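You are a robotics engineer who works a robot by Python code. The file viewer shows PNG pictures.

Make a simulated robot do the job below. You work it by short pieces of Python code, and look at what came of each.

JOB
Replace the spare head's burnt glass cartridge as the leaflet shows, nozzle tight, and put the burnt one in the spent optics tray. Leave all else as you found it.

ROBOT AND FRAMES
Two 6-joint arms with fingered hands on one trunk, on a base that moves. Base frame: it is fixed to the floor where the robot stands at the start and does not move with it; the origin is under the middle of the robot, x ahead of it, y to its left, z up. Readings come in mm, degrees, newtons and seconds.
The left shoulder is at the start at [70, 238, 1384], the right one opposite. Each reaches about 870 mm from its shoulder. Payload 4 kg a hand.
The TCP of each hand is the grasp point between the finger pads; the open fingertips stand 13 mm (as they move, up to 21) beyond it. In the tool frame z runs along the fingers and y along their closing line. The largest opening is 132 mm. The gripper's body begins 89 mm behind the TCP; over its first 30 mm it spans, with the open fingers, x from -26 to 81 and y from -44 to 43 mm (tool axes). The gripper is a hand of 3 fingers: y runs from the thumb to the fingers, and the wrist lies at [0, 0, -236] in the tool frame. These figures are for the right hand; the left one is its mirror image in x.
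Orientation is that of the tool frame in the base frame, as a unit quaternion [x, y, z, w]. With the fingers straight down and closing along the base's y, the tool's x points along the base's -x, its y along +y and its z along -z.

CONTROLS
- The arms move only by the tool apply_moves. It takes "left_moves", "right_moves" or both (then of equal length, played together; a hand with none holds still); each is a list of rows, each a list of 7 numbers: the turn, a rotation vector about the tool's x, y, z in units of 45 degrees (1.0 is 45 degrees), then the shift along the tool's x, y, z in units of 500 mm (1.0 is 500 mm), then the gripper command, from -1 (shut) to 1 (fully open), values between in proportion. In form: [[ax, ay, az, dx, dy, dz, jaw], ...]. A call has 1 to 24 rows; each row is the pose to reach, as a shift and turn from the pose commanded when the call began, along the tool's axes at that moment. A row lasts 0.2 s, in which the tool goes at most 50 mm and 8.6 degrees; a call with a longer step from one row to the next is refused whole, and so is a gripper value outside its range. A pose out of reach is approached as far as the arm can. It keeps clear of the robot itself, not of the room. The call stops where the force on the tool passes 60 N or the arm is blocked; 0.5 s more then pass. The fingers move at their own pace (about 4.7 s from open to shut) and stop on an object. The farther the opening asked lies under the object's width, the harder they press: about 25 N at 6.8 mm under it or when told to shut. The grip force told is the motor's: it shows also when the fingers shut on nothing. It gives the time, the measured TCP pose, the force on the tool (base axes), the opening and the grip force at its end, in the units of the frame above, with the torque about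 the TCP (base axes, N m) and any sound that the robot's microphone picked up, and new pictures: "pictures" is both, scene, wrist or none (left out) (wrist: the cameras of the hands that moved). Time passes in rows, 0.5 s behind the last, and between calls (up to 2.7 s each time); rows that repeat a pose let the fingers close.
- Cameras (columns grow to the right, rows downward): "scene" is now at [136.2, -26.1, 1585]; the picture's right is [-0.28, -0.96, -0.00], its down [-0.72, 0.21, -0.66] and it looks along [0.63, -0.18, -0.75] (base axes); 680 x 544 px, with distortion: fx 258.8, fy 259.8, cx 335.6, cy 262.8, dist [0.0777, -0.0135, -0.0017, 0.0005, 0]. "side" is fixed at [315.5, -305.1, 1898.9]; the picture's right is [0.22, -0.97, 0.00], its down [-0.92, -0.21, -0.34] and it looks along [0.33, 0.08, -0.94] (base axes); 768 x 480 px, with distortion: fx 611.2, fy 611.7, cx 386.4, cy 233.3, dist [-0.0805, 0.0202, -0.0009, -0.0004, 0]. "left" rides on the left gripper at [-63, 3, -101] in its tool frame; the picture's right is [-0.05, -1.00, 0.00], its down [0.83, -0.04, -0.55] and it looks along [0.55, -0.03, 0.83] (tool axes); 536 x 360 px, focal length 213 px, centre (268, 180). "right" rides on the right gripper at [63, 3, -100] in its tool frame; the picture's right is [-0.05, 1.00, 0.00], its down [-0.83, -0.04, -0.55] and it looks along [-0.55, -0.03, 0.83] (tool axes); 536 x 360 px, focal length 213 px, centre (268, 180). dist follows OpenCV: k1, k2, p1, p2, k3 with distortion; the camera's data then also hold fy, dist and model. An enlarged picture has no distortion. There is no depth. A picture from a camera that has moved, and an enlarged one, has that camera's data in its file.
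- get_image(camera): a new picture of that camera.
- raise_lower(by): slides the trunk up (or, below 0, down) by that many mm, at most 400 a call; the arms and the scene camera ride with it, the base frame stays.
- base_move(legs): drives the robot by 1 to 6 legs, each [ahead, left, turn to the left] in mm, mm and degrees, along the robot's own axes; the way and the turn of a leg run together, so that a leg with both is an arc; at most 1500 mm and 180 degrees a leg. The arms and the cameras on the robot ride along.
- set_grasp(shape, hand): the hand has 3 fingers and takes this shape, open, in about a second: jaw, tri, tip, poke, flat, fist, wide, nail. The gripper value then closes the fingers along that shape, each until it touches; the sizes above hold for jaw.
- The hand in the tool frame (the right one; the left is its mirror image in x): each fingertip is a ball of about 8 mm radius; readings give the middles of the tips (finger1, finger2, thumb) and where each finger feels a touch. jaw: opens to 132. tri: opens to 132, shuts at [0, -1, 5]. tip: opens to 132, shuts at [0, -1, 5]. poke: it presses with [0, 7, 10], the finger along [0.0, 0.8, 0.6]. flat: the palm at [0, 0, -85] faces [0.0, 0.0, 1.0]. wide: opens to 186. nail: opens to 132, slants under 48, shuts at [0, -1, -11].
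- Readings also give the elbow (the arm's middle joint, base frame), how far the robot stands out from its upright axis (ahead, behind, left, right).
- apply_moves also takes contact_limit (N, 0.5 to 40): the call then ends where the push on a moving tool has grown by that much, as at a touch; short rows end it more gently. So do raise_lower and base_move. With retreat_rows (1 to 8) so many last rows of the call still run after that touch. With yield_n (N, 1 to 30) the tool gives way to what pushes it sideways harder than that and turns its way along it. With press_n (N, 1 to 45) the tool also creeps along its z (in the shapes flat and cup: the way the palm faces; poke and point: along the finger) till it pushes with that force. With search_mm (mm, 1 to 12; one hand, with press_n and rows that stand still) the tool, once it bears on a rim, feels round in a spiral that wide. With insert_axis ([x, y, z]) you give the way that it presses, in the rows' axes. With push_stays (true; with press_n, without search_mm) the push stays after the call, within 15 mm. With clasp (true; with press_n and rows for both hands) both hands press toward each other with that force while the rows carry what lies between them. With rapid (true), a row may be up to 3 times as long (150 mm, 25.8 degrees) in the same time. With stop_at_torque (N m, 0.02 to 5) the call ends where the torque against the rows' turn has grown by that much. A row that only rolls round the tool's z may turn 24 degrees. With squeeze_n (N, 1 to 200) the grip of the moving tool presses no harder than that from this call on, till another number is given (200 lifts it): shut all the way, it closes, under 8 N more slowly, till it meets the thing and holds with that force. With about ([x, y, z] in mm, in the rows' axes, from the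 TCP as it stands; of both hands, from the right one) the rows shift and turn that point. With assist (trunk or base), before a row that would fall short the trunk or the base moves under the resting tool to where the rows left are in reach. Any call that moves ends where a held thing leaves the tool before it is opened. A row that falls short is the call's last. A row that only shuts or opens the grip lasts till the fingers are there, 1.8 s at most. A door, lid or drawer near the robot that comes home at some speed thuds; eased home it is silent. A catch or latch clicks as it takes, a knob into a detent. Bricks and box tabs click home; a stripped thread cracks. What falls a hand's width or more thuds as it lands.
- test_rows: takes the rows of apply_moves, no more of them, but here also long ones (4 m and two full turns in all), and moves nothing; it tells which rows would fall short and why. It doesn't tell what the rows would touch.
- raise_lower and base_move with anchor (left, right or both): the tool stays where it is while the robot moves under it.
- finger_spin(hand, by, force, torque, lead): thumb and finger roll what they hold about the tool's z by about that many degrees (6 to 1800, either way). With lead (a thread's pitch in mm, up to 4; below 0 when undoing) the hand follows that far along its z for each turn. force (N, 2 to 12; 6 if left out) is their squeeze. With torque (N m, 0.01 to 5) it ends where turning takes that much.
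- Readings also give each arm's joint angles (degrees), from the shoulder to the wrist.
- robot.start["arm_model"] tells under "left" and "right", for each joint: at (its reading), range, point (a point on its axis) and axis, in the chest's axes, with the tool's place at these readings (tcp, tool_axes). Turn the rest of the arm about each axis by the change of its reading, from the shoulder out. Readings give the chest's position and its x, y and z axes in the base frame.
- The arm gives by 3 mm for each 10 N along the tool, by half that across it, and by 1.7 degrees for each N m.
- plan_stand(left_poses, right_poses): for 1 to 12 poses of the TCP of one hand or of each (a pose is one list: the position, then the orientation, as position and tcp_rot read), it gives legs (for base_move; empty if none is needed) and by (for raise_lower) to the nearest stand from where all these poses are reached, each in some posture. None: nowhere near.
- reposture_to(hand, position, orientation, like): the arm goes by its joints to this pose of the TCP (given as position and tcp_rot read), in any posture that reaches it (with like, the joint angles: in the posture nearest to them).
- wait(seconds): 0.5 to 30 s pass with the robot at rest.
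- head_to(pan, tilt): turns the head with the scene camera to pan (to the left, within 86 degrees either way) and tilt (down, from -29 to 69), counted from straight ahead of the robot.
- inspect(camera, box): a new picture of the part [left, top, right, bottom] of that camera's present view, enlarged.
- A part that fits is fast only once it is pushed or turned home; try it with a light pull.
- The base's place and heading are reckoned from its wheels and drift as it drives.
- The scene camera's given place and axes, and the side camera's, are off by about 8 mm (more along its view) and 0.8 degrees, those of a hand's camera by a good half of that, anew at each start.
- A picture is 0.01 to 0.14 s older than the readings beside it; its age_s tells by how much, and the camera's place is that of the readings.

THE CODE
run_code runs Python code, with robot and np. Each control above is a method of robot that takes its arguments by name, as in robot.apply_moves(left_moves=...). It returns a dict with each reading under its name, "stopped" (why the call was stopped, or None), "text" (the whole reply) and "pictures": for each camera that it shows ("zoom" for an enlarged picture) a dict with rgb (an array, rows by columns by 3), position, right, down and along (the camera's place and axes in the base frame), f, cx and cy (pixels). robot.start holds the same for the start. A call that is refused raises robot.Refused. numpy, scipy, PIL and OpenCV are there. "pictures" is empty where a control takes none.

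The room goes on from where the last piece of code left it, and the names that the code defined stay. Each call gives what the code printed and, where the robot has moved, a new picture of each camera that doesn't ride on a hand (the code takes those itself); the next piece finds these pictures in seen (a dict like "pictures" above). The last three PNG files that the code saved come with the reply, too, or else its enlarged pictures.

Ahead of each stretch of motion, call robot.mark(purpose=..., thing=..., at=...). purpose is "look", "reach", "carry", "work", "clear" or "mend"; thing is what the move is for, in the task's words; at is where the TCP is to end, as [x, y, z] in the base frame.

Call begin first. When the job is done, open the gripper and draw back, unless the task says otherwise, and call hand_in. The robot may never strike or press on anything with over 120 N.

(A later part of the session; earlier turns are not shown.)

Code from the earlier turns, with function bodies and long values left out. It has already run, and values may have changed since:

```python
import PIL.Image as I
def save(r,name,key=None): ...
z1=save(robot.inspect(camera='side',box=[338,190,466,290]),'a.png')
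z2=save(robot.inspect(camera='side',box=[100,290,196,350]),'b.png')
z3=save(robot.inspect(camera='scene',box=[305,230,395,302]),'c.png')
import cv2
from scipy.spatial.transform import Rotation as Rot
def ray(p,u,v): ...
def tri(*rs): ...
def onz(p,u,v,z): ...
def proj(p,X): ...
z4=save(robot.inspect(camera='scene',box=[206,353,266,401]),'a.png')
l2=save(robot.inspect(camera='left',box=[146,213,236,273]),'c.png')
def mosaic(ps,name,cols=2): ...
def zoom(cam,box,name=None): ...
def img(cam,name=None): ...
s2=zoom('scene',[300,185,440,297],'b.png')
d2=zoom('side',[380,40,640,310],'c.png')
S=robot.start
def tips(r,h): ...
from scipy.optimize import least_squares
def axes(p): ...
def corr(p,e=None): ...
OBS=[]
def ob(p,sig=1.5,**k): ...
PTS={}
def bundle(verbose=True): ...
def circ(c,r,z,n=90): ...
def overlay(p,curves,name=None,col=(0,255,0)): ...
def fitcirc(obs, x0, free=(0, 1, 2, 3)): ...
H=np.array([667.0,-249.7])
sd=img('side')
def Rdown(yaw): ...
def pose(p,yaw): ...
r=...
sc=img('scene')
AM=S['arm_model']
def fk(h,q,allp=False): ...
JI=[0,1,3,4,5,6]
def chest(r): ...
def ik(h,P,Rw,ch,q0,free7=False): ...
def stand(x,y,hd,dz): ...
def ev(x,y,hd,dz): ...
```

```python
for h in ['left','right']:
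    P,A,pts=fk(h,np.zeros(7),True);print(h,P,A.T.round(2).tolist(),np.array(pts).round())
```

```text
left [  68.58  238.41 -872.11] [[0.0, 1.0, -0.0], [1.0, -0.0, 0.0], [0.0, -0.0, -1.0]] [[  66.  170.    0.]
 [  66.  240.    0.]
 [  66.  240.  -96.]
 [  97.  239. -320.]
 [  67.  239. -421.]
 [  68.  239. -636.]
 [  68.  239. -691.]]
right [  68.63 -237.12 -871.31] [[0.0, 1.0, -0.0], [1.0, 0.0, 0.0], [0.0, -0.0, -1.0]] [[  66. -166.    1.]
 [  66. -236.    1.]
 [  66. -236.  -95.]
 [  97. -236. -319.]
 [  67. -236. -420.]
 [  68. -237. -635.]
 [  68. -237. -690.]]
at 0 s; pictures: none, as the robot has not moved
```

```python
from math import sin,cos,asin,acos,atan2,radians,degrees,hypot
def Rx(a): return np.array([[1,0,0],[0,cos(a),-sin(a)],[0,sin(a),cos(a)]])
def Ry(a): return np.array([[cos(a),0,sin(a)],[0,1,0],[-sin(a),0,cos(a)]])
L1=hypot(31,320);L2=hypot(29,316);E0=atan2(31,320)+atan2(29,316)
def aik(h,P,ch,zax=(0,0,-1),up=False):
    c,C=ch;s=1 if h=='left' else -1
    z=C.T@np.array(zax,float);w=C.T@(np.array(P,float)-c)-236*z-np.array([66,2+238*s,0.])
    d=np.linalg.norm(w);k=(d*d-L1*L1-L2*L2)/(2*L1*L2)
    if abs(k)>1: return None
    e=acos(k)+E0
    wx=31-29*cos(e)+316*sin(e);wz=-320-29*sin(e)-316*cos(e)
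    k=s*w[1]/-wz
    if abs(k)>1: return None
    j2=asin(k)
    if up: j2=np.pi-j2
    j1=atan2(w[2],w[0])-atan2(wz*cos(j2),wx)
    R1=Ry(-j1)@Rx(s*j2);R=R1@Ry(-e);zl=R.T@z
    j6=-acos(np.clip(-zl[2],-1,1))
    return np.degrees([j1,j2,e,j6]),c+C@(np.array([66,2+238*s,0.])+R1@np.array([31,0,-320.]))
def marg(h,P,ch):
    a=aik(h,P,ch)
    if a is None: return -99
    j1,j2,e,j6=a[0]
    return min(j1+66,j2+23,78-j2,144-e,e-25,j6+115,-j6-15)
print(aik('left',S['left_position'],chest(S)),aik('right',S['right_position'],chest(S),up=True))
PN=[[432,145,878],[432,145,950]];PH=[[667,-250,975],[667,-250,1070]];PT=[[945,-505,877],[945,-505,930]]
def search(sets,umax=160,top=6):
    out=[]
    for u in range(-40,umax+1,50):
      for v in range(-700,1,50):
        x=.923*u-.384*v;y=.384*u+.923*v
        for hd in range(-50,81,10):
          for dz in (-100,0,100):
            ch=stand(x,y,hd,dz);m=99
            for h,Ps in sets:
                for P in Ps:
                    m=min(m,marg(h,P,ch))
                    if m<-10: break
                if m<-10: break
            out.append((round(m,1),u,v,round(x),round(y),hd,dz))
    out.sort(reverse=True);print(out[:top]);return out
o1=search([('left',PT+PN+PH)]);o2=search([('right',PT+PN+PH)])
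oA=search([('right',PT+PH)]);oB=search([('left',PN+PH)]);oC=search([('right',PN+PH)]);oD=search([('left',PT+PH)])
```

```text
(array([ 59.44, -19.23,  28.24, -88.93]), array([ 345.17,  132.77, 1256.08])) (array([-19.95, 121.44, 118.43, -57.65]), array([ 156.11, -511.22, 1528.97]))
[(np.float64(-8.3), 110, -700, 370, -604, 0, 100), (np.float64(-10.3), 110, -700, 370, -604, -20, -100), (np.float64(-10.4), 160, -550, 359, -446, -40, 100), (np.float64(-10.6), 160, -650, 397, -539, 10, 0), (np.float64(-10.9), 160, -700, 416, -585, 10, -100), (np.float64(-10.9), 110, -500, 294, -419, -50, 100)]
[(np.float64(-5.3), -40, -400, 117, -385, 60, -100), (np.float64(-10.2), 110, -700, 370, -604, 70, 0), (np.float64(-10.3), 160, -700, 416, -585, 0, 0), (np.float64(-10.3), 110, -700, 370, -604, 40, -100), (np.float64(-10.6), 160, -650, 397, -539, 40, -100), (np.float64(-10.6), 160, -700, 416, -585, 10, -100)]
[(np.float64(11.0), 60, -400, 209, -346, 60, 100), (np.float64(10.4), 10, -500, 201, -458, 70, 100), (np.float64(10.1), -40, -600, 193, -569, 80, 100), (np.float64(7.7), 110, -350, 236, -281, 50, 100), (np.float64(4.9), -40, -650, 213, -615, 80, 100), (np.float64(2.9), 10, -700, 278, -642, 60, 100)]
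[(np.float64(11.9), 110, 0, 102, 42, -40, 100), (np.float64(11.8), 10, -100, 48, -88, -30, 100), (np.float64(8.7), 60, -100, 94, -69, -30, 100), (np.float64(8.4), 60, -50, 75, -23, -40, 100), (np.float64(6.8), -40, -250, 59, -246, -10, 100), (np.float64(6.5), 110, 0, 102, 42, -50, 100)]
[(np.float64(7.8), -40, 0, -37, -15, 40, 100), (np.float64(6.7), -40, -50, -18, -62, 40, 100), (np.float64(2.5), -40, 0, -37, -15, 30, 100), (np.float64(1.4), -40, -100, 1, -108, 40, 100), (np.float64(-0.1), -40, -250, 59, -246, 50, 100), (np.float64(-2.2), -40, -400, 117, -385, 60, -100)]
[(np.float64(-0.9), 160, -600, 378, -492, -10, 100), (np.float64(-1.4), 160, -650, 397, -539, 0, 100), (np.float64(-1.8), 110, -650, 351, -558, 0, 0), (np.float64(-3.5), 160, -550, 359, -446, -20, 100), (np.float64(-3.6), 10, -700, 278, -642, 0, -100), (np.float64(-5.0), 160, -500, 340, -400, -30, 100)]
at 0 s; pictures: none, as the robot has not moved
```

```python
from scipy.optimize import differential_evolution as DE
PN=[[432,145,878],[432,145,940]];PH=[[667,-250,975],[667,-250,1055]];PT=[[942,-502,877],[942,-502,925]]
def mk(h,groups,umax=160,samez=False):
    def f(x):
        u,v,hd=x[:3];X=.923*u-.384*v;Y=.384*u+.923*v
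        return -min(marg(h,P,stand(X,Y,hd,x[3+(0 if samez else i)])) for i,g in enumerate(groups) for P in g)
    s=DE(f,[(-100,umax),(-750,50),(-60,100)]+[(-250,105)]*(1 if samez else len(groups)),seed=1,popsize=30,maxiter=70,tol=1e-3,polish=False)
    u,v,hd=s.x[:3];X=.923*u-.384*v;Y=.384*u+.923*v
    print(h,-s.fun,s.x,round(X),round(Y))
    for i,g in enumerate(groups):
        for P in g: print('   ',P,aik(h,P,stand(X,Y,hd,s.x[3+(0 if samez else i)])))
mk('right',[PH,PT,PN]);mk('right',[PH,PT,PN],samez=True);mk('left',[PH,PT,PN])
```

```text
right 7.743326871427833 [ -23.06 -501.19   74.63   95.5    78.92 -125.8 ] 171 -471
    [667, -250, 975] (array([-17.37,  46.91, 108.29, -85.47]), array([ 635.34, -562.43, 1256.6 ]))
    [667, -250, 1055] (array([-21.65,  69.04, 118.59, -80.51]), array([ 704.06, -558.24, 1356.68]))
    [942, -502, 877] (array([-12.77,  58.59,  32.74, -56.84]), array([ 681.07, -544.86, 1288.43]))
    [942, -502, 925] (array([-34.51,  70.1 ,  49.84, -52.13]), array([ 700.02, -580.71, 1350.6 ]))
    [432, 145, 878] (array([ 59.7 , -14.45,  32.99, -93.46]), array([ 417.56, -171.85, 1123.65]))
    [432, 145, 940] (array([  61.13,  -15.08,   41.46, -103.32]), array([ 414.87, -168.68, 1131.18]))
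right -99.0 [ -32.46 -240.77   58.94   51.45] 62 -235
    [667, -250, 975] None
    [667, -250, 1055] None
    [942, -502, 877] None
    [942, -502, 925] None
    [432, 145, 878] (array([ 19.29, -14.75,  68.89, -88.83]), array([ 301.05, -141.97, 1148.62]))
    [432, 145, 940] (array([ 19.1 , -16.91,  80.  , -99.51]), array([ 290.06, -137.73, 1151.28]))
left 5.230565204278761 [  35.29 -658.37   -2.38   89.81  -90.22  104.9 ] 285 -594
    [667, -250, 975] (array([-10.17,  31.12, 110.7 , -97.63]), array([ 355.26, -193.28, 1193.7 ]))
    [667, -250, 1055] (array([  -7.71,   41.71,  120.85, -105.32]), array([ 373.74, -146.47, 1227.94]))
    [942, -502, 877] (array([ 52.93, -11.77,  39.61, -93.1 ]), array([ 631.91, -435.64, 1124.66]))
    [942, -502, 925] (array([  53.48,  -12.33,   47.2 , -101.23]), array([ 632.84, -438.73, 1127.66]))
    [432, 145, 878] (array([-20.1 ,  56.76,  31.05, -51.81]), array([ 346.2 ,  -90.57, 1308.53]))
    [432, 145, 940] (array([-51.4 ,  72.77,  53.72, -42.33]), array([ 324.22,  -51.63, 1400.54]))
at 0 s; pictures: none, as the robot has not moved
```

```python
def uv(u,v): return [.923*u-.384*v,.384*u+.923*v]
def best(Ps,near,dzs=(100,),need=10,top=5):
    out=[]
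    for x in range(-60,330,20):
      for y in range(-520,60,20):
        if .923*x+.384*y>130: continue
        for hd in range(25,76,5):
          for dz in dzs:
            ch=stand(x,y,hd,dz);m=99
            for P in Ps:
                m=min(m,marg('right',P,ch))
                if m<need: break
            if m>=need: out.append((round(hypot(x-near[0],y-near[1])+6*abs(hd-near[2])),round(float(m),1),x,y,hd,dz))
    out.sort();print(out[:top]);print('  best margin',sorted(out,key=lambda o:-o[1])[:top]);return out
K=[[*uv(420,-365),880],[*uv(420,-365),960]]
oA=best(PT+PH,(0,0,0),need=7);oA2=best(PT+PH+K,(0,0,0),need=5)
oC=best(PN+PH+K,(200,-340,55),dzs=(100,50),need=7)
K2=[[*uv(510,-635),880],[*uv(510,-635),960]]
oC2=best(PN+PH+K2,(200,-340,55),dzs=(100,50),need=7)
```

```text
[(609, 9.3, 240, -240, 45, 100), (654, 8.1, 240, -260, 50, 100), (656, 7.8, 220, -280, 50, 100), (669, 8.5, 240, -280, 50, 100), (686, 9.3, 220, -280, 55, 100)]
  best margin [(837, 13.1, 200, -400, 65, 100), (782, 12.3, 220, -360, 60, 100), (765, 11.9, 220, -340, 60, 100), (922, 11.8, 200, -460, 70, 100), (819, 11.7, 200, -380, 65, 100)]
[(686, 6.4, 220, -280, 55, 100), (748, 8.1, 220, -320, 60, 100), (754, 6.2, 200, -340, 60, 100), (765, 5.9, 220, -340, 60, 100), (772, 9.1, 200, -360, 60, 100)]
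  best margin [(837, 13.1, 200, -400, 65, 100), (922, 11.8, 200, -460, 70, 100), (819, 11.7, 200, -380, 65, 100), (1007, 11.3, 200, -520, 75, 100), (855, 11.2, 200, -420, 65, 100)]
[(209, 7.7, 0, -280, 55, 50), (253, 9.2, -40, -260, 55, 50), (263, 7.2, 0, -220, 50, 100), (272, 7.5, -20, -240, 50, 50), (274, 7.8, 0, -200, 50, 100)]
  best margin [(580, 16.3, -60, 40, 35, 100), (502, 15.8, -60, -20, 40, 100), (335, 14.9, -60, -180, 50, 100), (518, 14.8, -60, 0, 40, 100), (414, 14.7, -60, -100, 45, 100)]
[(253, 8.2, -40, -260, 55, 50), (263, 7.2, 0, -220, 50, 100), (272, 7.5, -20, -240, 50, 50), (274, 7.8, 0, -200, 50, 100), (279, 7.5, -60, -240, 55, 50)]
  best margin [(298, 10.3, -40, -220, 50, 50), (308, 10.2, -40, -200, 50, 50), (253, 8.2, -40, -260, 55, 50), (290, 8.2, -40, -240, 50, 50), (281, 8.0, -20, -220, 50, 50)]
at 0 s; pictures: none, as the robot has not moved
```

```python
LAST=S;JAW={'left':1.,'right':1.}
def jw(mm): return float(np.clip(mm/66-1,-1,1))
def cur(h='right'): return np.array(LAST[h+'_position'],float),Rot.from_quat(LAST[h+'_tcp_rot'])
def yawof(R):
    x=R.apply([1,0,0]);return degrees(atan2(-x[1],-x[0]))
def show(r,h='right'):
    P,R=np.array(r[h+'_position']),Rot.from_quat(r[h+'_tcp_rot'])
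    print('t',r['time_s'],'stop:',r['stopped'],'| P',P,'yaw %.1f'%yawof(R),'z',np.round(R.apply([0,0,1])[:2]*57.3,2),'F',r[h+'_contact_force'],'M',r[h+'_moment'],'open',r[h+'_opening'],'grip',r[h+'_finger_force'],'q',np.round(r[h+'_joint angles']))
    ex={k:v for k,v in r.items() if k not in S}
    if ex: print('   ',ex)
def upd(r,h='right'):
    global LAST
    LAST=r;show(r,h);return r
def torows(path,h='right'):
    P0,R0=cur(h);rows=[]
    for P,R,j in path:
        rows.append([*(np.degrees((R0.inv()*R).as_rotvec())/45),*(R0.inv().apply(np.array(P)-P0)/500),j])
    return [[float(x) for x in r] for r in rows]
def mkpath(wps,R1=None,jaw=None,h='right',step=40,astep=7.5,blend=20,rspan=(0,1),jfrom=0.,nmin=2):
    # rounded polyline through wps, eased at both ends
    P0,R0=cur(h);R1=R0 if R1 is None else R1
    W=[P0]+[np.array(w,float) for w in wps];pts=[W[0]]
    for i in range(1,len(W)-1):
        a,b,c=W[i-1:i+2];ra=min(blend,np.linalg.norm(a-b)*.5);rc=min(blend,np.linalg.norm(c-b)*.5)
        A=b+(a-b)/np.linalg.norm(a-b)*ra;C=b+(c-b)/np.linalg.norm(c-b)*rc
        pts+=[(1-t)**2*A+2*t*(1-t)*b+t*t*C for t in np.linspace(0,1,9)]
    pts.append(W[-1]);pts=np.array(pts);s=np.r_[0,np.cumsum(np.linalg.norm(np.diff(pts,axis=0),axis=1))]
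    rv=(R0.inv()*R1).as_rotvec();ang=np.degrees(np.linalg.norm(rv))/(rspan[1]-rspan[0])
    for n in range(nmin,25):
        v=np.minimum(np.minimum(np.arange(1,n+1),np.arange(n,0,-1))/2.5,1);v=v/v.sum()
        if v.max()*s[-1]<=step and v.max()*ang<=astep: break
    j1=JAW[h] if jaw is None else jaw
    out=[]
    for t in np.cumsum(v):
        P=np.array([np.interp(t*s[-1],s,pts[:,k]) for k in range(3)]);tr=np.clip((t-rspan[0])/(rspan[1]-rspan[0]),0,1)
        out.append((P,R0*Rot.from_rotvec(rv*tr),j1 if t>=jfrom else JAW[h]))
    return out
def run(path,h='right',**k):
    r=robot.apply_moves(**{h+'_moves':torows(path,h)},**k);JAW[h]=path[-1][2];return upd(r,h)
def go(wps,R1=None,jaw=None,h='right',step=40,astep=7.5,blend=20,rspan=(0,1),jfrom=0.,nmin=2,**k):
    return run(mkpath(wps,R1,jaw,h,step,astep,blend,rspan,jfrom,nmin),h,**k)
for P in ([340,300,950],[330,330,970],[300,340,970]): print(aik('left',P,chest(S)))
pth=mkpath([[560,70,988],[310,340,975]],h='left',blend=60)
t=robot.test_rows(left_moves=torows(pth,'left'));print(len(pth),t['text'])
a=zoom('scene',[40,400,200,528],'a.png')
print(onz(corr(sc),160,447,860),onz(corr(sc),85,500,860))
b=zoom('left',[0,230,120,330],'b.png')
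```

```text
(array([ -10.68,   23.26,  126.3 , -112.47]), array([  44.71,  364.78, 1089.55]))
(array([ -13.55,   39.51,  128.88, -106.58]), array([  41.19,  441.93, 1137.03]))
(array([-22.91,  54.14, 133.04, -94.62]), array([  24.65,  497.62, 1199.71]))
14 left hand would fall short: row 1, 2, 3, 4, 5, 6, 7, 8, 9, 10, 11, 12, 13, 14 (row 1: the arm would meet the robot's body; short by 8.0 mm and 0.0 degrees; another posture of the arm reaches the last pose; with assist the robot looks for a place from which the rows are in reach)
left fingertips at the last pose, as now bent (base frame): [[320.0, 415.0, 970.0], [296.0, 415.0, 970.0], [308.0, 266.0, 971.0]]
[336.87 309.45 860.  ] [292.21 433.66 860.  ]
at 0 s; pictures: scene, side, a.png, b.png
```

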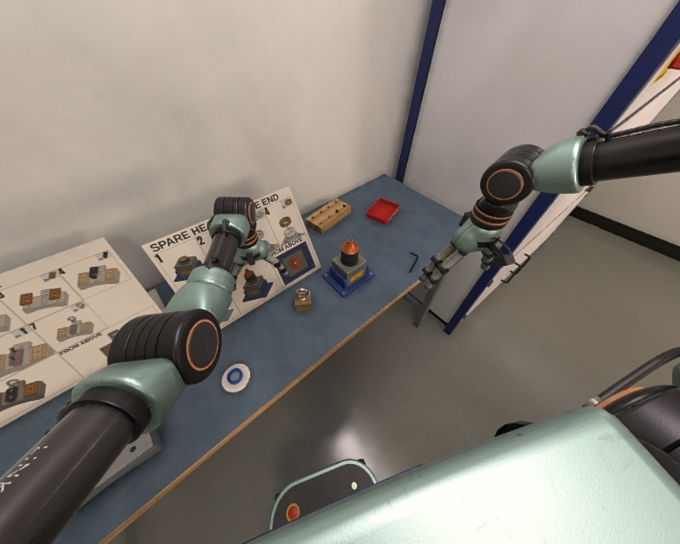

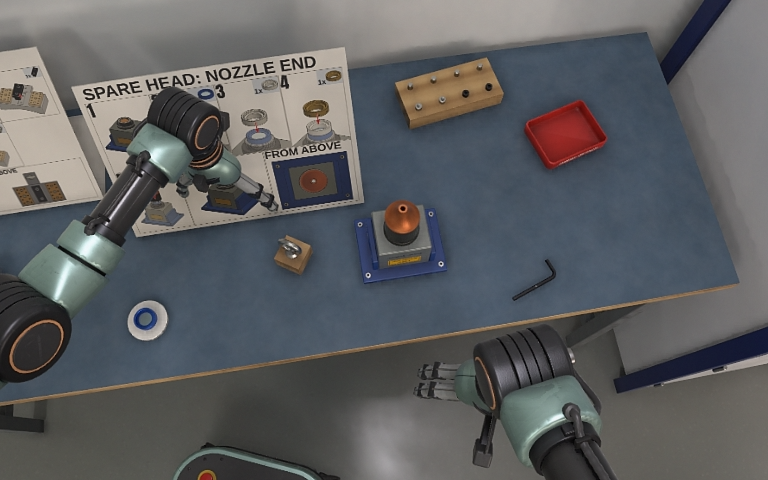

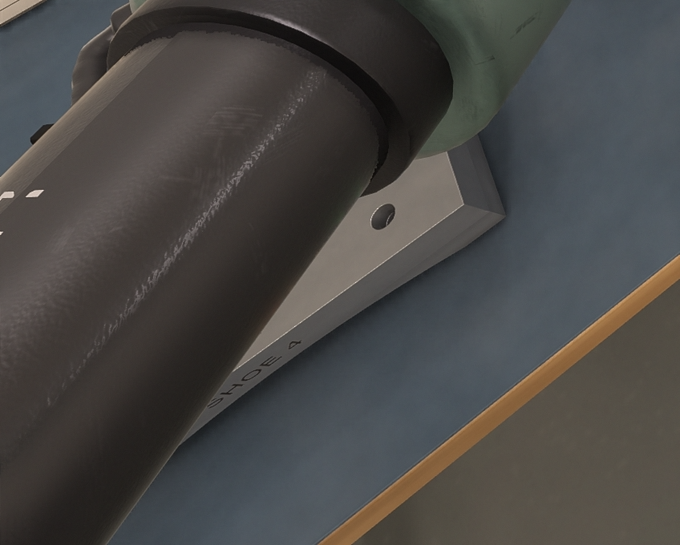

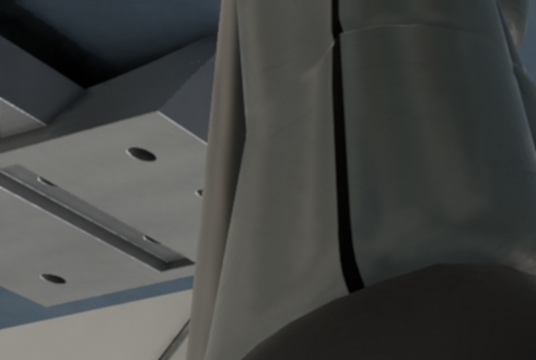

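```python
pth=mkpath([[520,220,985],[320,340,970]],h='left',blend=90)
t=robot.test_rows(left_moves=torows(pth,'left'));print(len(pth),t['text'])
if 'fall short' not in t['text']:
    robot.mark(purpose='reach',thing="spare head's nozzle",at=[408,-404,1232])
    upd(robot.raise_lower(by=100),'left')
    robot.mark(purpose='clear',thing='leaflet',at=[320,340,1070])
    go([[520,220,1085],[320,340,1070]],h='left',blend=90)
    a=zoom('side',[60,40,380,240],'a.png')
    a=zoom('side',[80,75,240,175],'b.png')
    a=zoom('side',[100,150,270,240],'c.png')
```

```text
13 left hand would fall short: row 2, 3, 4, 5, 6, 7, 8, 9, 10, 11, 12, 13 (row 2: the arm would meet the robot's body; short by 21.0 mm and 0.0 degrees; another posture of the arm reaches the last pose; with assist the robot looks for a place from which the rows are in reach)
left fingertips at the last pose, as now bent (base frame): [[330.0, 415.0, 965.0], [306.0, 415.0, 965.0], [318.0, 266.0, 966.0]]
at 0 s; pictures: scene, side
```

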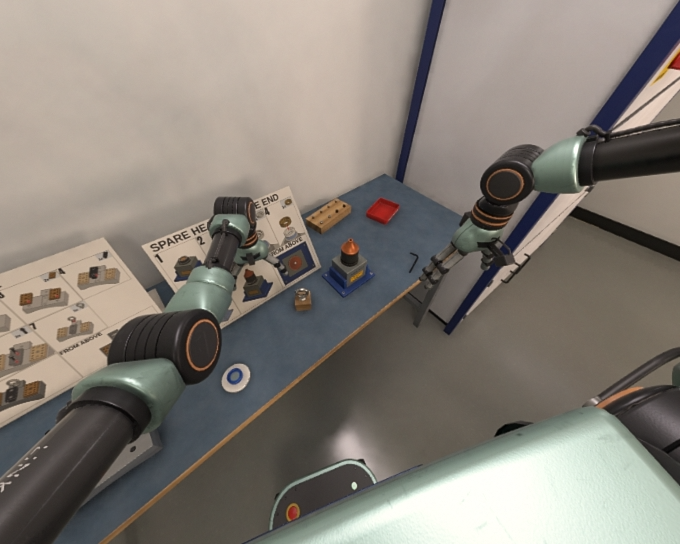

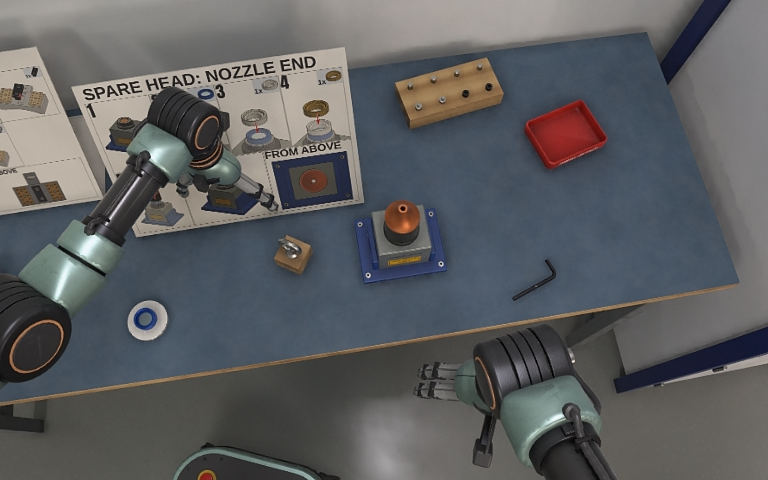

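```python
P0,R0=cur('left')
for d in [(0,20,0),(0,60,0),(0,150,0),(-20,60,0),(-40,100,0),(-60,150,0),(0,0,40),(0,0,-30),(-20,0,0),(-30,40,-30),(-40,100,40),(-10,20,0)]:
    t=robot.test_rows(left_moves=torows([(P0+np.array(d),R0,1)],'left'));print(d,aik('left',P0+d,chest(S)) and aik('left',P0+d,chest(S))[0],t['text'].split('\n')[0][:170])
```

```text
(0, 20, 0) [ 56.39 -17.71  34.37 -91.82] every row is in reach
(0, 60, 0) [ 52.68 -14.3   42.22 -95.52] every row is in reach
(0, 150, 0) [ 49.02  -5.46  50.6  -99.56] every row is in reach
(-20, 60, 0) [  46.63  -15.38   52.86 -100.18] every row is in reach
(-40, 100, 0) [  40.38  -12.2    64.8  -105.44] every row is in reach
(-60, 150, 0) [  35.48   -6.84   74.23 -109.64] every row is in reach
(0, 0, 40) [ 58.62 -19.97  36.87 -96.74] every row is in reach
(0, 0, -30) None every row is in reach
(-20, 0, 0) [ 50.87 -20.72  43.32 -95.72] left hand would fall short: row 1 (row 1: the arm would meet the robot's body; short by 15.0 mm and 0.0 degrees; the last pose is in reach with the trunk moved by -400.0 
(-30, 40, -30) [ 44.52 -17.3   50.42 -95.95] left hand would fall short: row 1 (row 1: the arm would meet the robot's body; short by 21.0 mm and 0.0 degrees; the last pose is in reach with the trunk moved by 50.0 mm
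(-40, 100, 40) [  42.39  -12.7    68.66 -111.28] every row is in reach
(-10, 20, 0) [ 52.42 -18.37  41.41 -95.  ] every row is in reach
at 0 s; pictures: scene, side
```

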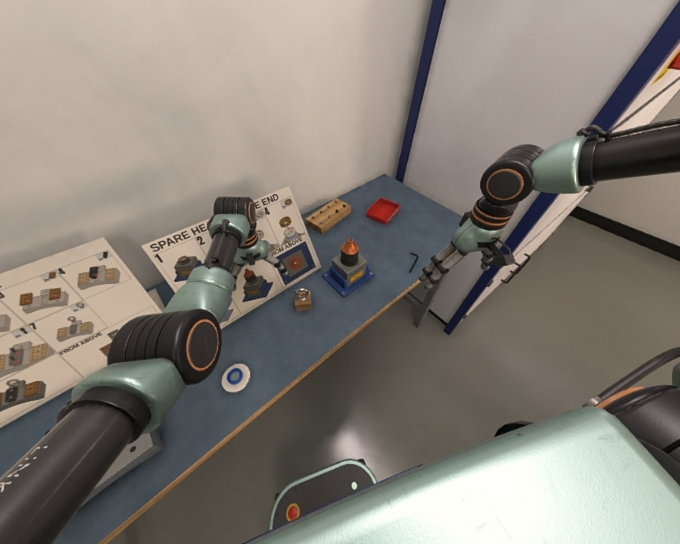

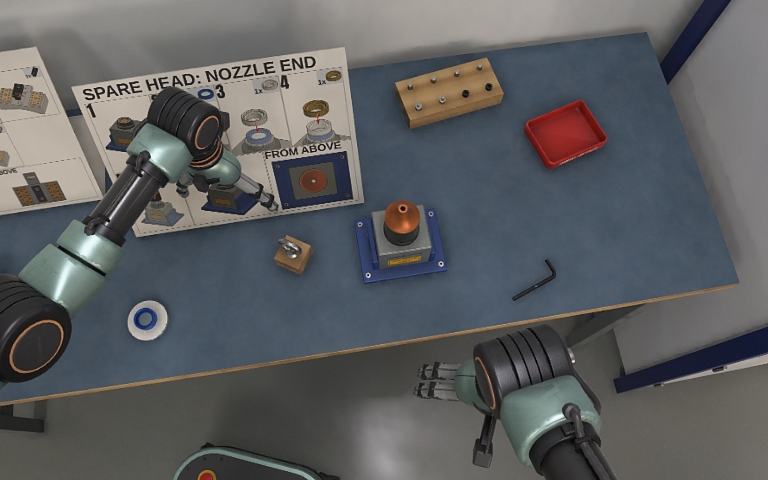

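```python
W=np.array([[595,180,985],[470,290,975],[320,340,965]])
pth=mkpath(W,h='left',blend=70)
t=robot.test_rows(left_moves=torows(pth,'left'));print(len(pth),t['text'])
if 'fall short' not in t['text']:
    robot.mark(purpose='reach',thing="spare head's nozzle",at=[408,-404,1232])
    upd(robot.raise_lower(by=100),'left')
    robot.mark(purpose='clear',thing='leaflet',at=[320,340,1065])
    go(W+[0,0,100],h='left',blend=70)
    print(LAST['text'])
    a=zoom('side',[60,40,380,240],'a.png')
    a=zoom('side',[80,75,240,175],'b.png')
    a=zoom('side',[100,150,270,240],'c.png')
```

```text
14 left hand would fall short: row 7, 8, 9, 10, 11, 12, 13, 14 (row 7: joint 5 at its end (1 is at the shoulder); short by 8.0 mm and 0.0 degrees; another posture of the arm reaches the last pose; with assist the robot looks for a place from which the rows are in reach)
left fingertips at the last pose, as now bent (base frame): [[330.0, 415.0, 960.0], [306.0, 415.0, 960.0], [318.0, 266.0, 961.0]]
at 0 s; pictures: scene, side
```

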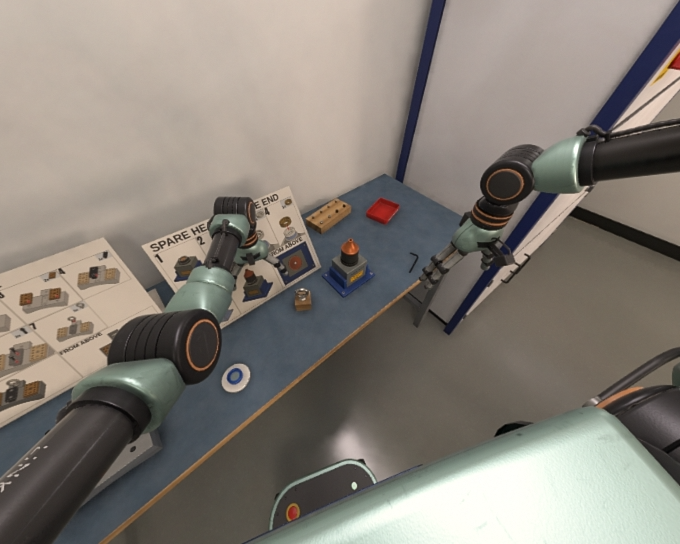

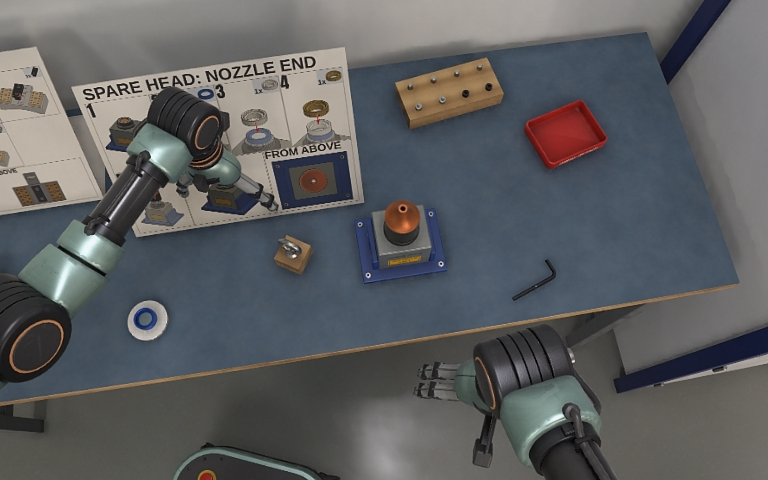

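```python
W=np.array([[595,180,975],[470,320,940],[320,360,940]])
pth=mkpath(W,h='left',blend=70)
t=robot.test_rows(left_moves=torows(pth,'left'));print(len(pth),t['text'])
if 'fall short' not in t['text']:
    robot.mark(purpose='reach',thing="spare head's nozzle",at=[408,-404,1232])
    upd(robot.raise_lower(by=100),'left')
    robot.mark(purpose='clear',thing='leaflet',at=[320,360,1040])
    go(W+[0,0,100],h='left',blend=70)
    print(LAST['text'])
    a=zoom('side',[60,40,380,240],'a.png')
    a=zoom('side',[80,75,240,175],'b.png')
    a=zoom('side',[100,150,270,240],'c.png')
```

```text
14 every row is in reach
left fingertips at the last pose, as now bent (base frame): [[330.0, 435.0, 935.0], [306.0, 435.0, 935.0], [318.0, 286.0, 936.0]]
t 1.8 stop: None | P [ 646.    38.4 1085.7] yaw 0.0 z [-0.23  0.11] F [0.6, 0.3, 0.4] M [0.0, 0.03, 0.01] open 131.9 grip 0.0 q [ 57. -19.   0.  33. -10. -92. 106.]
t 5.8 stop: None | P [ 317.4  359.5 1039.5] yaw 0.0 z [-0.11  0.11] F [-0.4, 0.1, 0.4] M [0.02, -0.02, 0.0] open 131.9 grip 0.1 q [-21.  50.   0. 126.  45. -94. 116.]
    {"left joints allow a turn about the tool's z of": [280.0, -50.0]}
time_s: 5.8
left_position: [317.4, 359.5, 1039.5]
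left_tcp_rot: [0.0, 1.0, 0.001, -0.001]
left_contact_force: [-0.4, 0.1, 0.4]
left_moment: [0.02, -0.02, 0.0]
left_opening: 131.9
left_finger_force: 0.1
left_shape: jaw
left_fingertips: [[-11.7, 73.8, 4.9], [12.2, 74.0, 5.6], [0.5, -75.1, 4.8]]
left_joint angles: [-21.1, 49.6, 0.0, 125.7, 45.3, -93.6, 116.5]
left_elbow: [23.1, 480.2, 1279.7]
right_position: [407.6, -404.8, 1231.8]
right_tcp_rot: [0.0, 1.0, 0.001, 0.0]
right_contact_force: [-0.8, 0.7, -0.8]
right_moment: [-0.03, -0.02, 0.0]
right_opening: 132.1
right_finger_force: 0.0
right_shape: jaw
right_fingertips: [[12.3, 73.7, 4.4], [-11.8, 74.5, 4.9], [-0.2, -75.2, 4.4]]
right_joint angles: [-19.7, 121.1, 0.0, 118.8, 108.2, -58.0, -60.9]
right_elbow: [155.5, -510.4, 1630.1]
left joints allow a turn about the tool's z of: [280.0, -50.0]
trunk travel left (down, up): [-929.0, 11.0]
robot x, y, heading: [-1.5, 0.2, 0.0]
stands out: [461.0, 235.0, 562.0, 591.0]
chest position: [2.0, 0.0, 1482.5]
chest axes: [[1.0, 0.0, -0.0015], [0.0, 1.0, 0.0001], [0.0015, -0.0001, 1.0]]
head pan, tilt: [-16.3, 48.7]
at 6 s; pictures: scene, side, a.png, b.png, c.png
```

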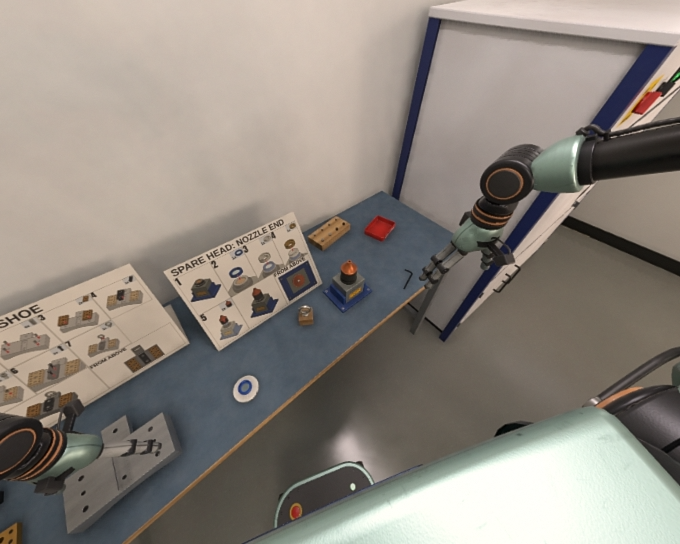

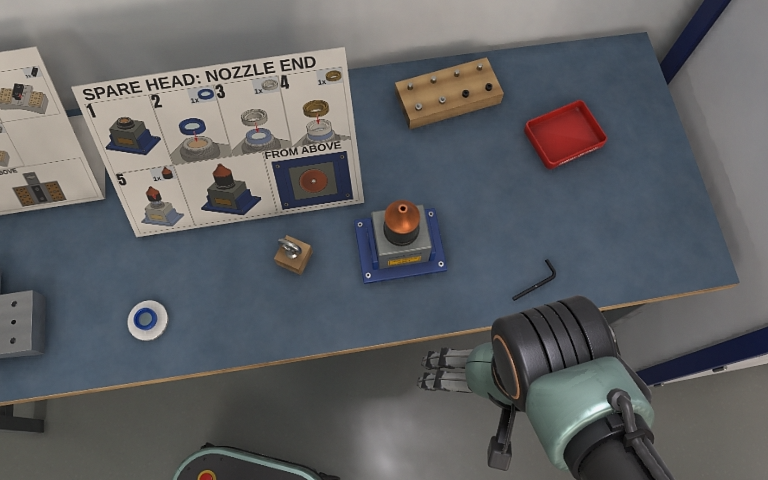

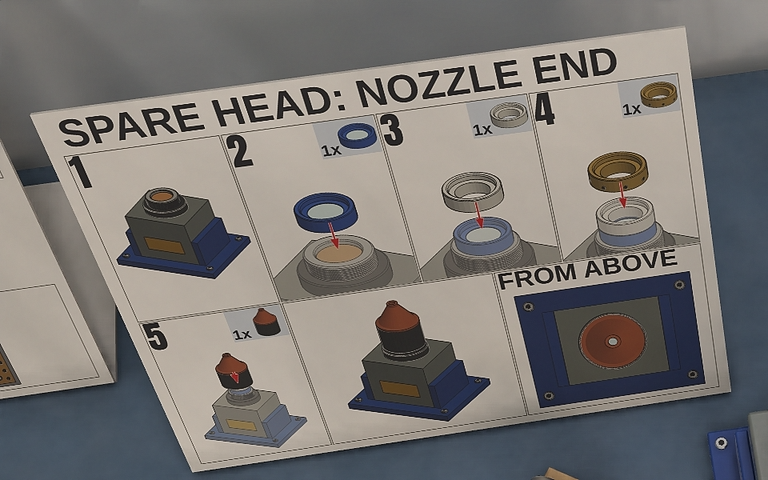

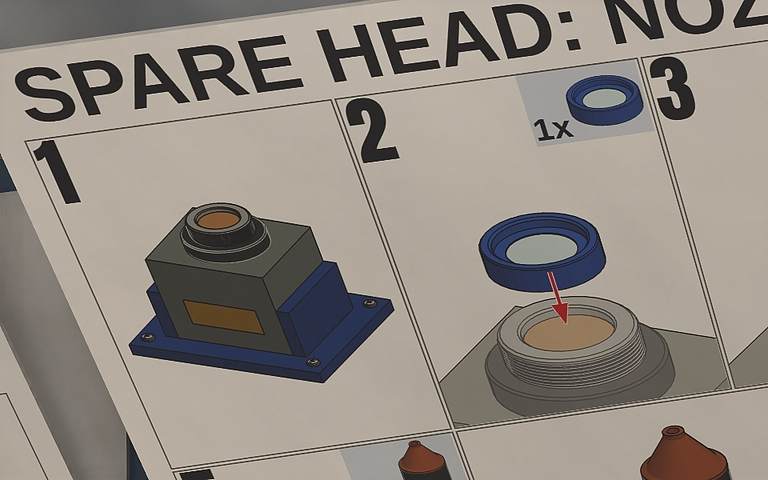

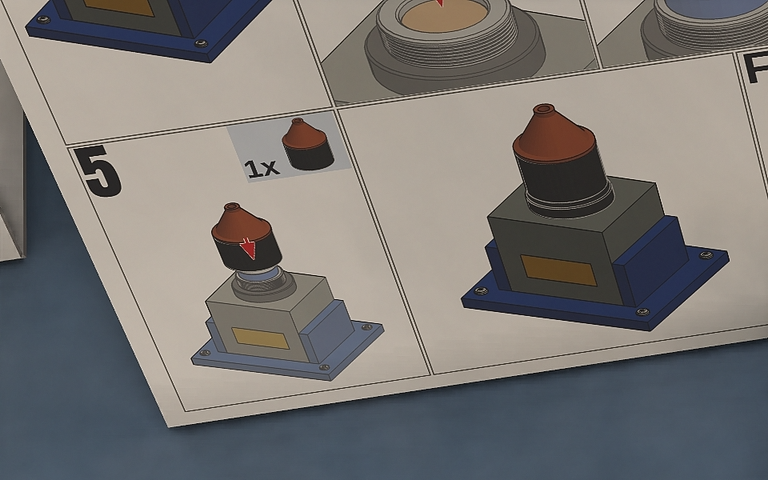

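```python
def torobot(P,st):
    R=Rot.from_euler('z',st[2],degrees=True);return R.inv().apply(np.array(P,float)-[st[0],st[1],0])
def mirror_test(st,Ps):
    P0,R0=cur('left');pth=[(torobot(P,st)*[1,-1,1],R0,1) for P in Ps]
    t=robot.test_rows(left_moves=torows(pth,'left'));print(st,t['text'].split('\n')[0][:220])
    for P in Ps:
        a=aik('right',P,stand(*st,100))
        if a is None: print('   ',P,None);continue
        q,e,el=ik('right',P,Rdown(180),stand(*st,100),[a[0][0],a[0][1],0,a[0][2],a[0][1],a[0][3],0],True)
        print('   ',np.round(P),q.round(),round(e,1),el.round())
A=(205,-370,62)
mirror_test(A,[[667,-250,1085],[667,-250,975],[667,-250,1055],[*uv(500,-625),1050],[*uv(500,-625),884],[*uv(420,-375),1030],[*uv(420,-375),875],[667,-250,1000],[945,-505,950],[945,-505,877]])
for C in [(-30,-230,53),(-30,-180,50),(0,-200,55),(-20,-250,58)]:
    mirror_test(C,[[432,145,960],[432,145,878],[432,145,930],[550,-60,1010],[667,-250,1030],[667,-250,975],[667,-250,1055],[*uv(500,-625),1050],[*uv(500,-625),884],[*uv(420,-375),1030],[*uv(420,-375),875]])
```

```text
(205, -370, 62) left hand would fall short: row 4, 5, 6, 7, 9 (row 4: the arm can't take that pose from this posture; short by 96.0 mm and 0.0 degrees; another posture of the arm reaches the last pose; with assist the robot looks for a 
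    [ 667 -250 1085] [ -18.   56.    0.  131.   53.  -97. -175.] 0.0 [ 672. -566. 1302.]
    [ 667 -250  975] [-19.  33.   0. 117.  31. -94. 166.] 0.0 [ 577. -554. 1217.]
    [ 667 -250 1055] [ -18.   48.    0.  128.   46.  -98. -181.] 0.0 [ 642. -565. 1269.]
    [701.5, -384.875, 1050] None
    [ 702. -385.  884.] [-40.  49.   0. 103.  42. -60. 164.] 0.0 [ 608. -631. 1297.]
    [ 532. -185. 1030.] [ -16.  -15.    0.  129.  -15. -112.  142.] 0.0 [ 352. -429. 1173.]
    [ 532. -185.  875.] [-17.  -8.   0. 103.  -7. -85. 150.] 0.0 [ 381. -458. 1168.]
    [ 667 -250 1000] [-19.  37.   0. 120.  35. -96. 170.] 0.0 [ 595. -558. 1230.]
    [ 945 -505  950] [-31.  70.   0.  59.  91. -54. 115.] 0.0 [ 700. -587. 1370.]
    [ 945 -505  877] [ -6.  54.   0.  36.  72. -58. 102.] 0.0 [ 682. -530. 1289.]
(-30, -230, 53) left hand would fall short: row 8 (row 8: the arm can't take that pose from this posture; short by 42.0 mm and 0.0 degrees; another posture of the arm reaches the last pose; with assist the robot looks for a place from w
    [432 145 960] [ 32. -11.   0.  57.  -9. -89. 149.] 0.0 [ 272. -127. 1229.]
    [432 145 878] [ 40.  -9.   0.  28.  -7. -69. 151.] 0.0 [ 300. -105. 1258.]
    [432 145 930] [ 33. -10.   0.  49.  -8. -83. 150.] 0.0 [ 278. -124. 1233.]
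    [ 550  -60 1010] [  14.   21.    0.   90.   21. -104.  143.] 0.0 [ 354. -304. 1196.]
    [ 667 -250 1030] [ -2.  59.   0.  83.  59. -84. 137.] 0.0 [ 436. -462. 1312.]
    [ 667 -250  975] [  1.  50.   0.  75.  51. -82. 132.] 0.0 [ 420. -438. 1276.]
    [ 667 -250 1055] [ -3.  63.   0.  86.  63. -85. 140.] 0.0 [ 443. -471. 1332.]
    [701.5, -384.875, 1050] None
    [ 702. -385.  884.] [  6.  49.   0.  39.  57. -64. 103.] 0.0 [ 426. -421. 1274.]
    [ 532. -185. 1030.] [-11.  50.   0. 110.  49. -93. 158.] 0.0 [ 393. -470. 1271.]
    [ 532. -185.  875.] [ -6.  29.   0.  84.  29. -79. 140.] 0.0 [ 326. -410. 1198.]
(-30, -180, 50) left hand would fall short: row 8 (row 8: the arm can't take that pose from this posture; short by 24.0 mm and 0.0 degrees; another posture of the arm reaches the last pose; with assist the robot looks for a place from w
    [432 145 960] [ 25. -12.   0.  68. -10. -93. 144.] 0.0 [ 252. -115. 1208.]
    [432 145 878] [ 28. -10.   0.  47.  -9. -76. 147.] 0.0 [ 271. -108. 1217.]
    [432 145 930] [ 25. -11.   0.  62. -10. -88. 145.] 0.0 [ 256. -115. 1209.]
    [ 550  -60 1010] [  10.   23.    0.   94.   24. -104.  142.] 0.0 [ 347. -298. 1196.]
    [ 667 -250 1030] [ -5.  61.   0.  83.  62. -82. 134.] 0.0 [ 424. -446. 1324.]
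    [ 667 -250  975] [ -1.  52.   0.  75.  53. -80. 128.] 0.0 [ 409. -420. 1283.]
    [ 667 -250 1055] [ -7.  66.   0.  86.  67. -82. 136.] 0.0 [ 432. -455. 1347.]
    [701.5, -384.875, 1050] None
    [ 702. -385.  884.] [ 11.  49.   0.  32.  56. -63.  94.] 0.0 [ 427. -381. 1278.]
    [ 532. -185. 1030.] [-16.  57.   0. 112.  54. -86. 158.] 0.0 [ 392. -467. 1305.]
    [ 532. -185.  875.] [-10.  32.   0.  86.  32. -77. 138.] 0.0 [ 317. -398. 1206.]
(0, -200, 55) left hand would fall short: row 6, 7, 8, 9 (row 6: joint 1 at its end (1 is at the shoulder); short by 13.0 mm and 0.0 degrees; another posture of the arm reaches the last pose; with assist the robot looks for a place fr
    [432 145 960] [ 21. -11.   0.  73. -10. -95. 148.] 0.0 [ 269. -127. 1198.]
    [432 145 878] [ 24.  -9.   0.  55.  -8. -79. 150.] 0.0 [ 285. -121. 1203.]
    [432 145 930] [ 22. -10.   0.  67.  -9. -90. 149.] 0.0 [ 273. -127. 1198.]
    [ 550  -60 1010] [   3.   27.    0.  102.   28. -104.  150.] 0.0 [ 383. -325. 1198.]
    [667, -250, 1030] None
    [ 667 -250  975] [-19.  63.   0.  85.  65. -69. 140.] 0.0 [ 460. -456. 1334.]
    [667, -250, 1055] None
    [701.5, -384.875, 1050] None
    [ 702. -385.  884.] [-14.  55.   0.  52.  70. -58. 108.] 0.0 [ 443. -441. 1295.]
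    [ 532. -185. 1030.] [-31.  74.   0. 118.  61. -70. 174.] 0.0 [ 476. -472. 1389.]
    [ 532. -185.  875.] [-18.  34.   0.  93.  34. -75. 147.] 0.0 [ 354. -424. 1219.]
(-20, -250, 58) left hand would fall short: row 8, 9 (row 8: the arm can't take that pose from this posture; short by 133.0 mm and 0.0 degrees; another posture of the arm reaches the last pose; with assist the robot looks for a place fr
    [432 145 960] [ 31.  -7.   0.  60.  -6. -91. 152.] 0.0 [ 285. -135. 1222.]
    [432 145 878] [ 37.  -6.   0.  34.  -5. -71. 153.] 0.0 [ 304. -115. 1243.]
    [432 145 930] [ 32.  -7.   0.  53.  -6. -85. 152.] 0.0 [ 289. -132. 1225.]
    [ 550  -60 1010] [  10.   26.    0.   94.   26. -103.  150.] 0.0 [ 380. -324. 1201.]
    [ 667 -250 1030] [-18.  71.   0.  88.  72. -72. 146.] 0.0 [ 476. -479. 1374.]
    [ 667 -250  975] [-10.  58.   0.  80.  60. -75. 139.] 0.0 [ 450. -460. 1308.]
    [ 667 -250 1055] [-25.  82.   0.  91.  82. -65. 149.] 0.0 [ 493. -477. 1429.]
    [701.5, -384.875, 1050] None
    [ 702. -385.  884.] [ -8.  53.   0.  48.  67. -60. 110.] 0.0 [ 440. -449. 1287.]
    [ 532. -185. 1030.] [-20.  61.   0. 113.  56. -83. 168.] 0.0 [ 443. -484. 1322.]
    [ 532. -185.  875.] [-12.  32.   0.  88.  33. -77. 147.] 0.0 [ 352. -427. 1209.]
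at 6 s; pictures: scene, side
```

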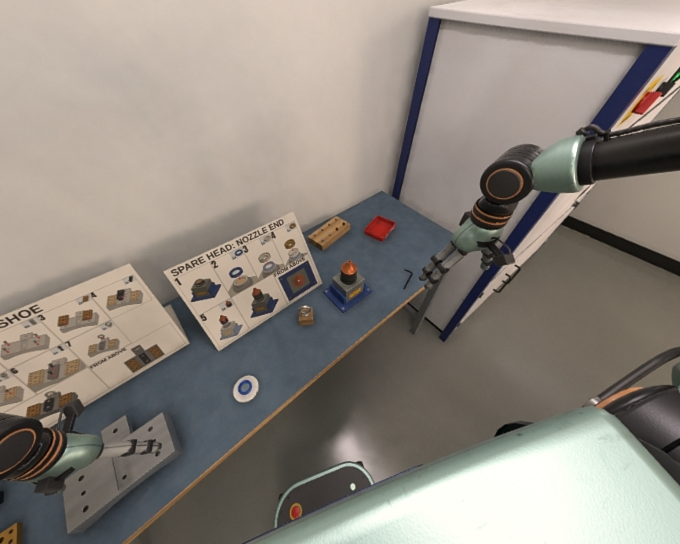

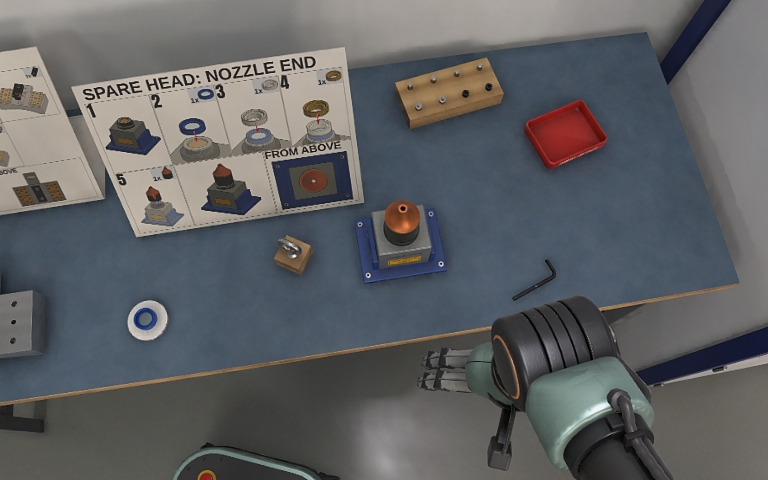

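```python
def marg(h,P,ch):
    a=aik(h,P,ch)
    if a is None: return -99
    j1,j2,e,j6=a[0]
    return min(j1+66,j2+12,82-j2,144-e,e-22,j6+115,-j6-15)
def rmap(sts):
    print(sts);vs=range(-700,-299,40);print('    ',*['%4d'%v for v in vs])
    for u in range(640,399,-40):
        print(u,' ',*['%4d'%min(marg('right',[*uv(u,v),z],stand(*st,100)) for st in sts for z in (872,950)) for v in vs])
for A in [(205,-370,62),(170,-430,66),(230,-300,54),(215,-340,57)]:
    print([round(marg('right',P,stand(*A,100))) for P in PT+PH]);rmap([A])
for C in [(-30,-215,51),(-10,-230,52)]:
    print([round(marg('right',P,stand(*C,100))) for P in PN+PH]);rmap([C])
```

```text
[17, 18, 22, 16]
[(205, -370, 62)]
     -700 -660 -620 -580 -540 -500 -460 -420 -380 -340 -300
640      8   16   23   31   31   26   22   20   19   20   16
600    -99    6   18   28   32   26   21   19   17   17   14
560    -99  -99   12   25   34   26   21   17   16   15   11
520    -99  -99    6   23   29   26   20   16   15   11    6
480    -99  -99    1   22   24   25   19   16   12    6    0
440    -99  -99    1   17   19   20   19   14    6    0   -5
400    -99  -99    0   12   15   16   16    7   -1   -8  -14
[-99, 20, 21, 15]
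[(170, -430, 66)]
     -700 -660 -620 -580 -540 -500 -460 -420 -380 -340 -300
640     16   22   28   34   30   27   25   24   24   15   -5
600      7   16   24   31   31   26   23   21   21   21   18
560    -99    7   19   29   32   26   22   19   18   18   15
520    -99  -99   14   27   32   25   20   17   16   16   12
480    -99  -99   11   26   31   25   19   16   15   13    8
440    -99  -99    9   24   25   24   18   15   13    8    3
400    -99  -99    8   19   20   22   18   14    7    1   -3
[21, 19, 20, 11]
[(230, -300, 54)]
     -700 -660 -620 -580 -540 -500 -460 -420 -380 -340 -300
640     10   18   26   34   28   23   20   17   16   14   10
600    -99    9   20   31   30   24   19   16   15   12    6
560    -99  -99   14   28   31   24   19   16   14    8    2
520    -99  -99    7   25   25   25   19   16   10    2   -3
480    -99  -99    1   19   20   20   19   13    4   -3  -10
440    -99  -99   -2   12   16   16   17    7   -2  -11  -18
400    -99  -99   -5    7   12   12   12    0  -12  -21  -27
[18, 20, 19, 11]
[(215, -340, 57)]
     -700 -660 -620 -580 -540 -500 -460 -420 -380 -340 -300
640     14   21   28   33   28   23   20   18   18   16   12
600      2   14   24   33   29   23   19   17   16   14    9
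560    -99    3   19   31   30   23   18   16   15   10    5
520    -99  -99   14   28   28   23   18   15   12    5    0
480    -99  -99   10   23   23   23   18   14    7    0   -5
440    -99  -99    6   18   18   19   17    9    0   -7  -12
400    -99  -99    2   13   14   15   12    1   -8  -15  -21
[2, 0, 32, 21]
[(-30, -215, 51)]
     -700 -660 -620 -580 -540 -500 -460 -420 -380 -340 -300
640    -99  -99  -99  -99  -99  -99  -99  -99  -99  -99  -99
600    -99  -99  -99  -99  -99  -99  -99  -99  -99  -99  -99
560    -99  -99  -99  -99  -99    3   11   16   17   17   15
520    -99  -99  -99   12   21   27   31   29   26   24   23
480    -99    7   20   22   25   29   34   30   26   23   21
440     11   11   11   14   18   24   30   32   27   22   19
400      0  -99  -99    0    8   16   25   34   28   22   18
[0, -1, 32, 19]
[(-10, -230, 52)]
     -700 -660 -620 -580 -540 -500 -460 -420 -380 -340 -300
640    -99  -99  -99  -99  -99  -99  -99  -99  -99  -99  -99
600    -99  -99  -99  -99  -99  -99  -99  -99   -4  -99  -99
560    -99  -99  -99   -3   11   18   22   25   25   25   22
520    -99   -8   14   24   29   33   32   28   25   23   22
480      6   15   16   19   23   29   34   29   25   22   19
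440      6    4    5   10   16   23   31   31   25   21   18
400    -99  -99  -99  -99    5   16   26   34   27   21   17
at 6 s; pictures: none, as the robot has not moved
```

```python
A=(205,-362,60)
print([round(marg('right',P,stand(*A,100))) for P in PT+PH+[[*uv(410,-550),884],[*uv(410,-550),980],[*uv(412,-440),870]]])
robot.mark(purpose='look',thing='spare head',at=LAST['right_position'])
upd(robot.head_to(pan=-50,tilt=58))
print(torobot([667,-250,1075],A))
```

```text
[16, 20, 20, 14, 27, 11, 13]
t 7.2 stop: None | P [ 407.6 -404.9 1231.7] yaw -0.0 z [0.   0.11] F [0.7, 0.1, -0.9] M [0.02, 0.0, 0.0] open 132.1 grip 0.0 q [-20. 121.   0. 119. 108. -58. -61.]
[ 327.99 -344.1  1075.  ]
at 7 s; pictures: scene, side
```

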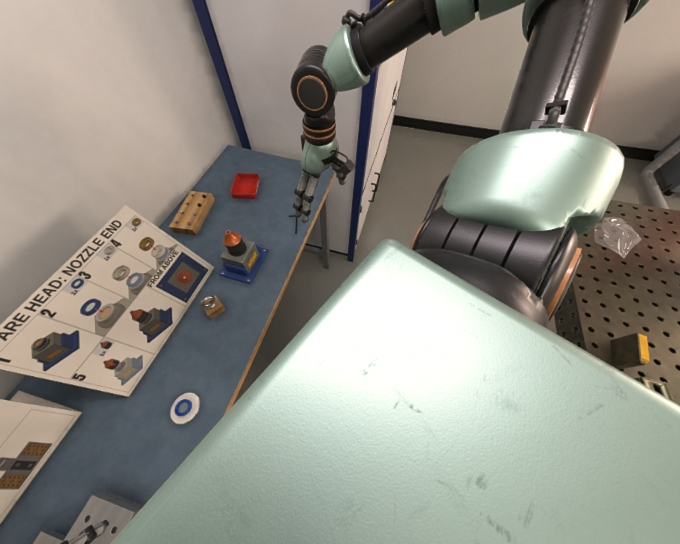

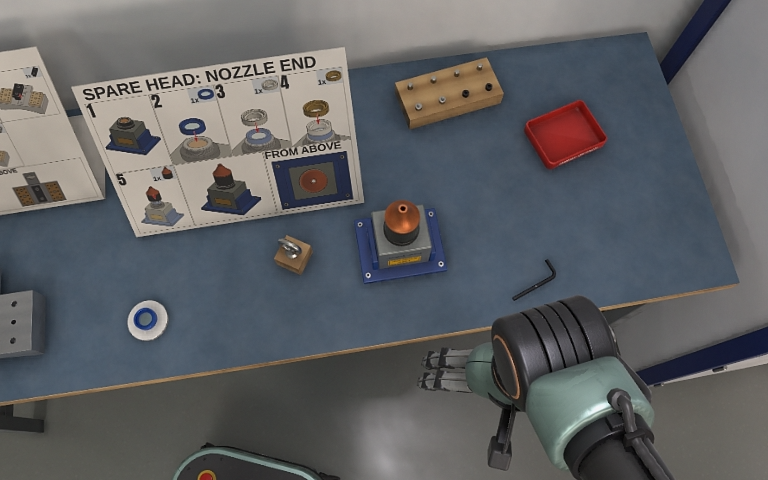

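```python
sc2=img('scene');print({k:v for k,v in sc2.items() if k!='rgb'})
def UV(P): return np.array([.923*P[0]+.384*P[1],-.384*P[0]+.923*P[1]])
for px in [(577,300),(583,350),(612,202),(679,210)]:
    print(px,[ (onz(corr(sc2),*px,z)[:2].round(),UV(onz(corr(sc2),*px,z)).round()) for z in (750,850,950)])
print(proj(corr(sc2),[torobot(P,A) for P in ([667,-250,975],[667,-250,1010],[*uv(412,-440),870],[*uv(410,-550),884])]))
a=zoom('scene',[500,180,680,400],'a.png')
lb=img('left','b.png')
```

```text
{'position': array([ 100.5,  -57.2, 1672. ]), 'right': array([-0.77, -0.64,  0.  ]), 'down': array([-0.55,  0.65, -0.53]), 'along': array([ 0.34, -0.4 , -0.85]), 'f': 258.8, 'cx': 335.6, 'cy': 262.8, 'fy': 259.8, 'dist': array([ 0.08, -0.01, -0.  ,  0.  ,  0.  ]), 'model': 'radial', 'age_s': 0.113, 'cam': 'scene'}
(577, 300) [(array([-342., -956.]), array([-683., -751.])), (array([-295., -859.]), array([-602., -680.])), (array([-248., -763.]), array([-521., -609.]))]
(583, 350) [(array([-403., -773.]), array([-668., -558.])), (array([-349., -696.]), array([-589., -509.])), (array([-295., -619.]), array([-510., -459.]))]
(612, 202) [(array([ -326., -1574.]), array([ -905., -1328.])), (array([ -280., -1411.]), array([ -800., -1195.])), (array([ -234., -1248.]), array([ -695., -1062.]))]
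(679, 210) [(array([ -551., -1687.]), array([-1156., -1346.])), (array([ -481., -1512.]), array([-1024., -1211.])), (array([ -411., -1336.]), array([ -892., -1076.]))]
[[332.46 282.66]
 [332.44 277.1 ]
 [325.68 331.33]
 [359.96 322.54]]
at 7 s; pictures: a.png, b.png
```

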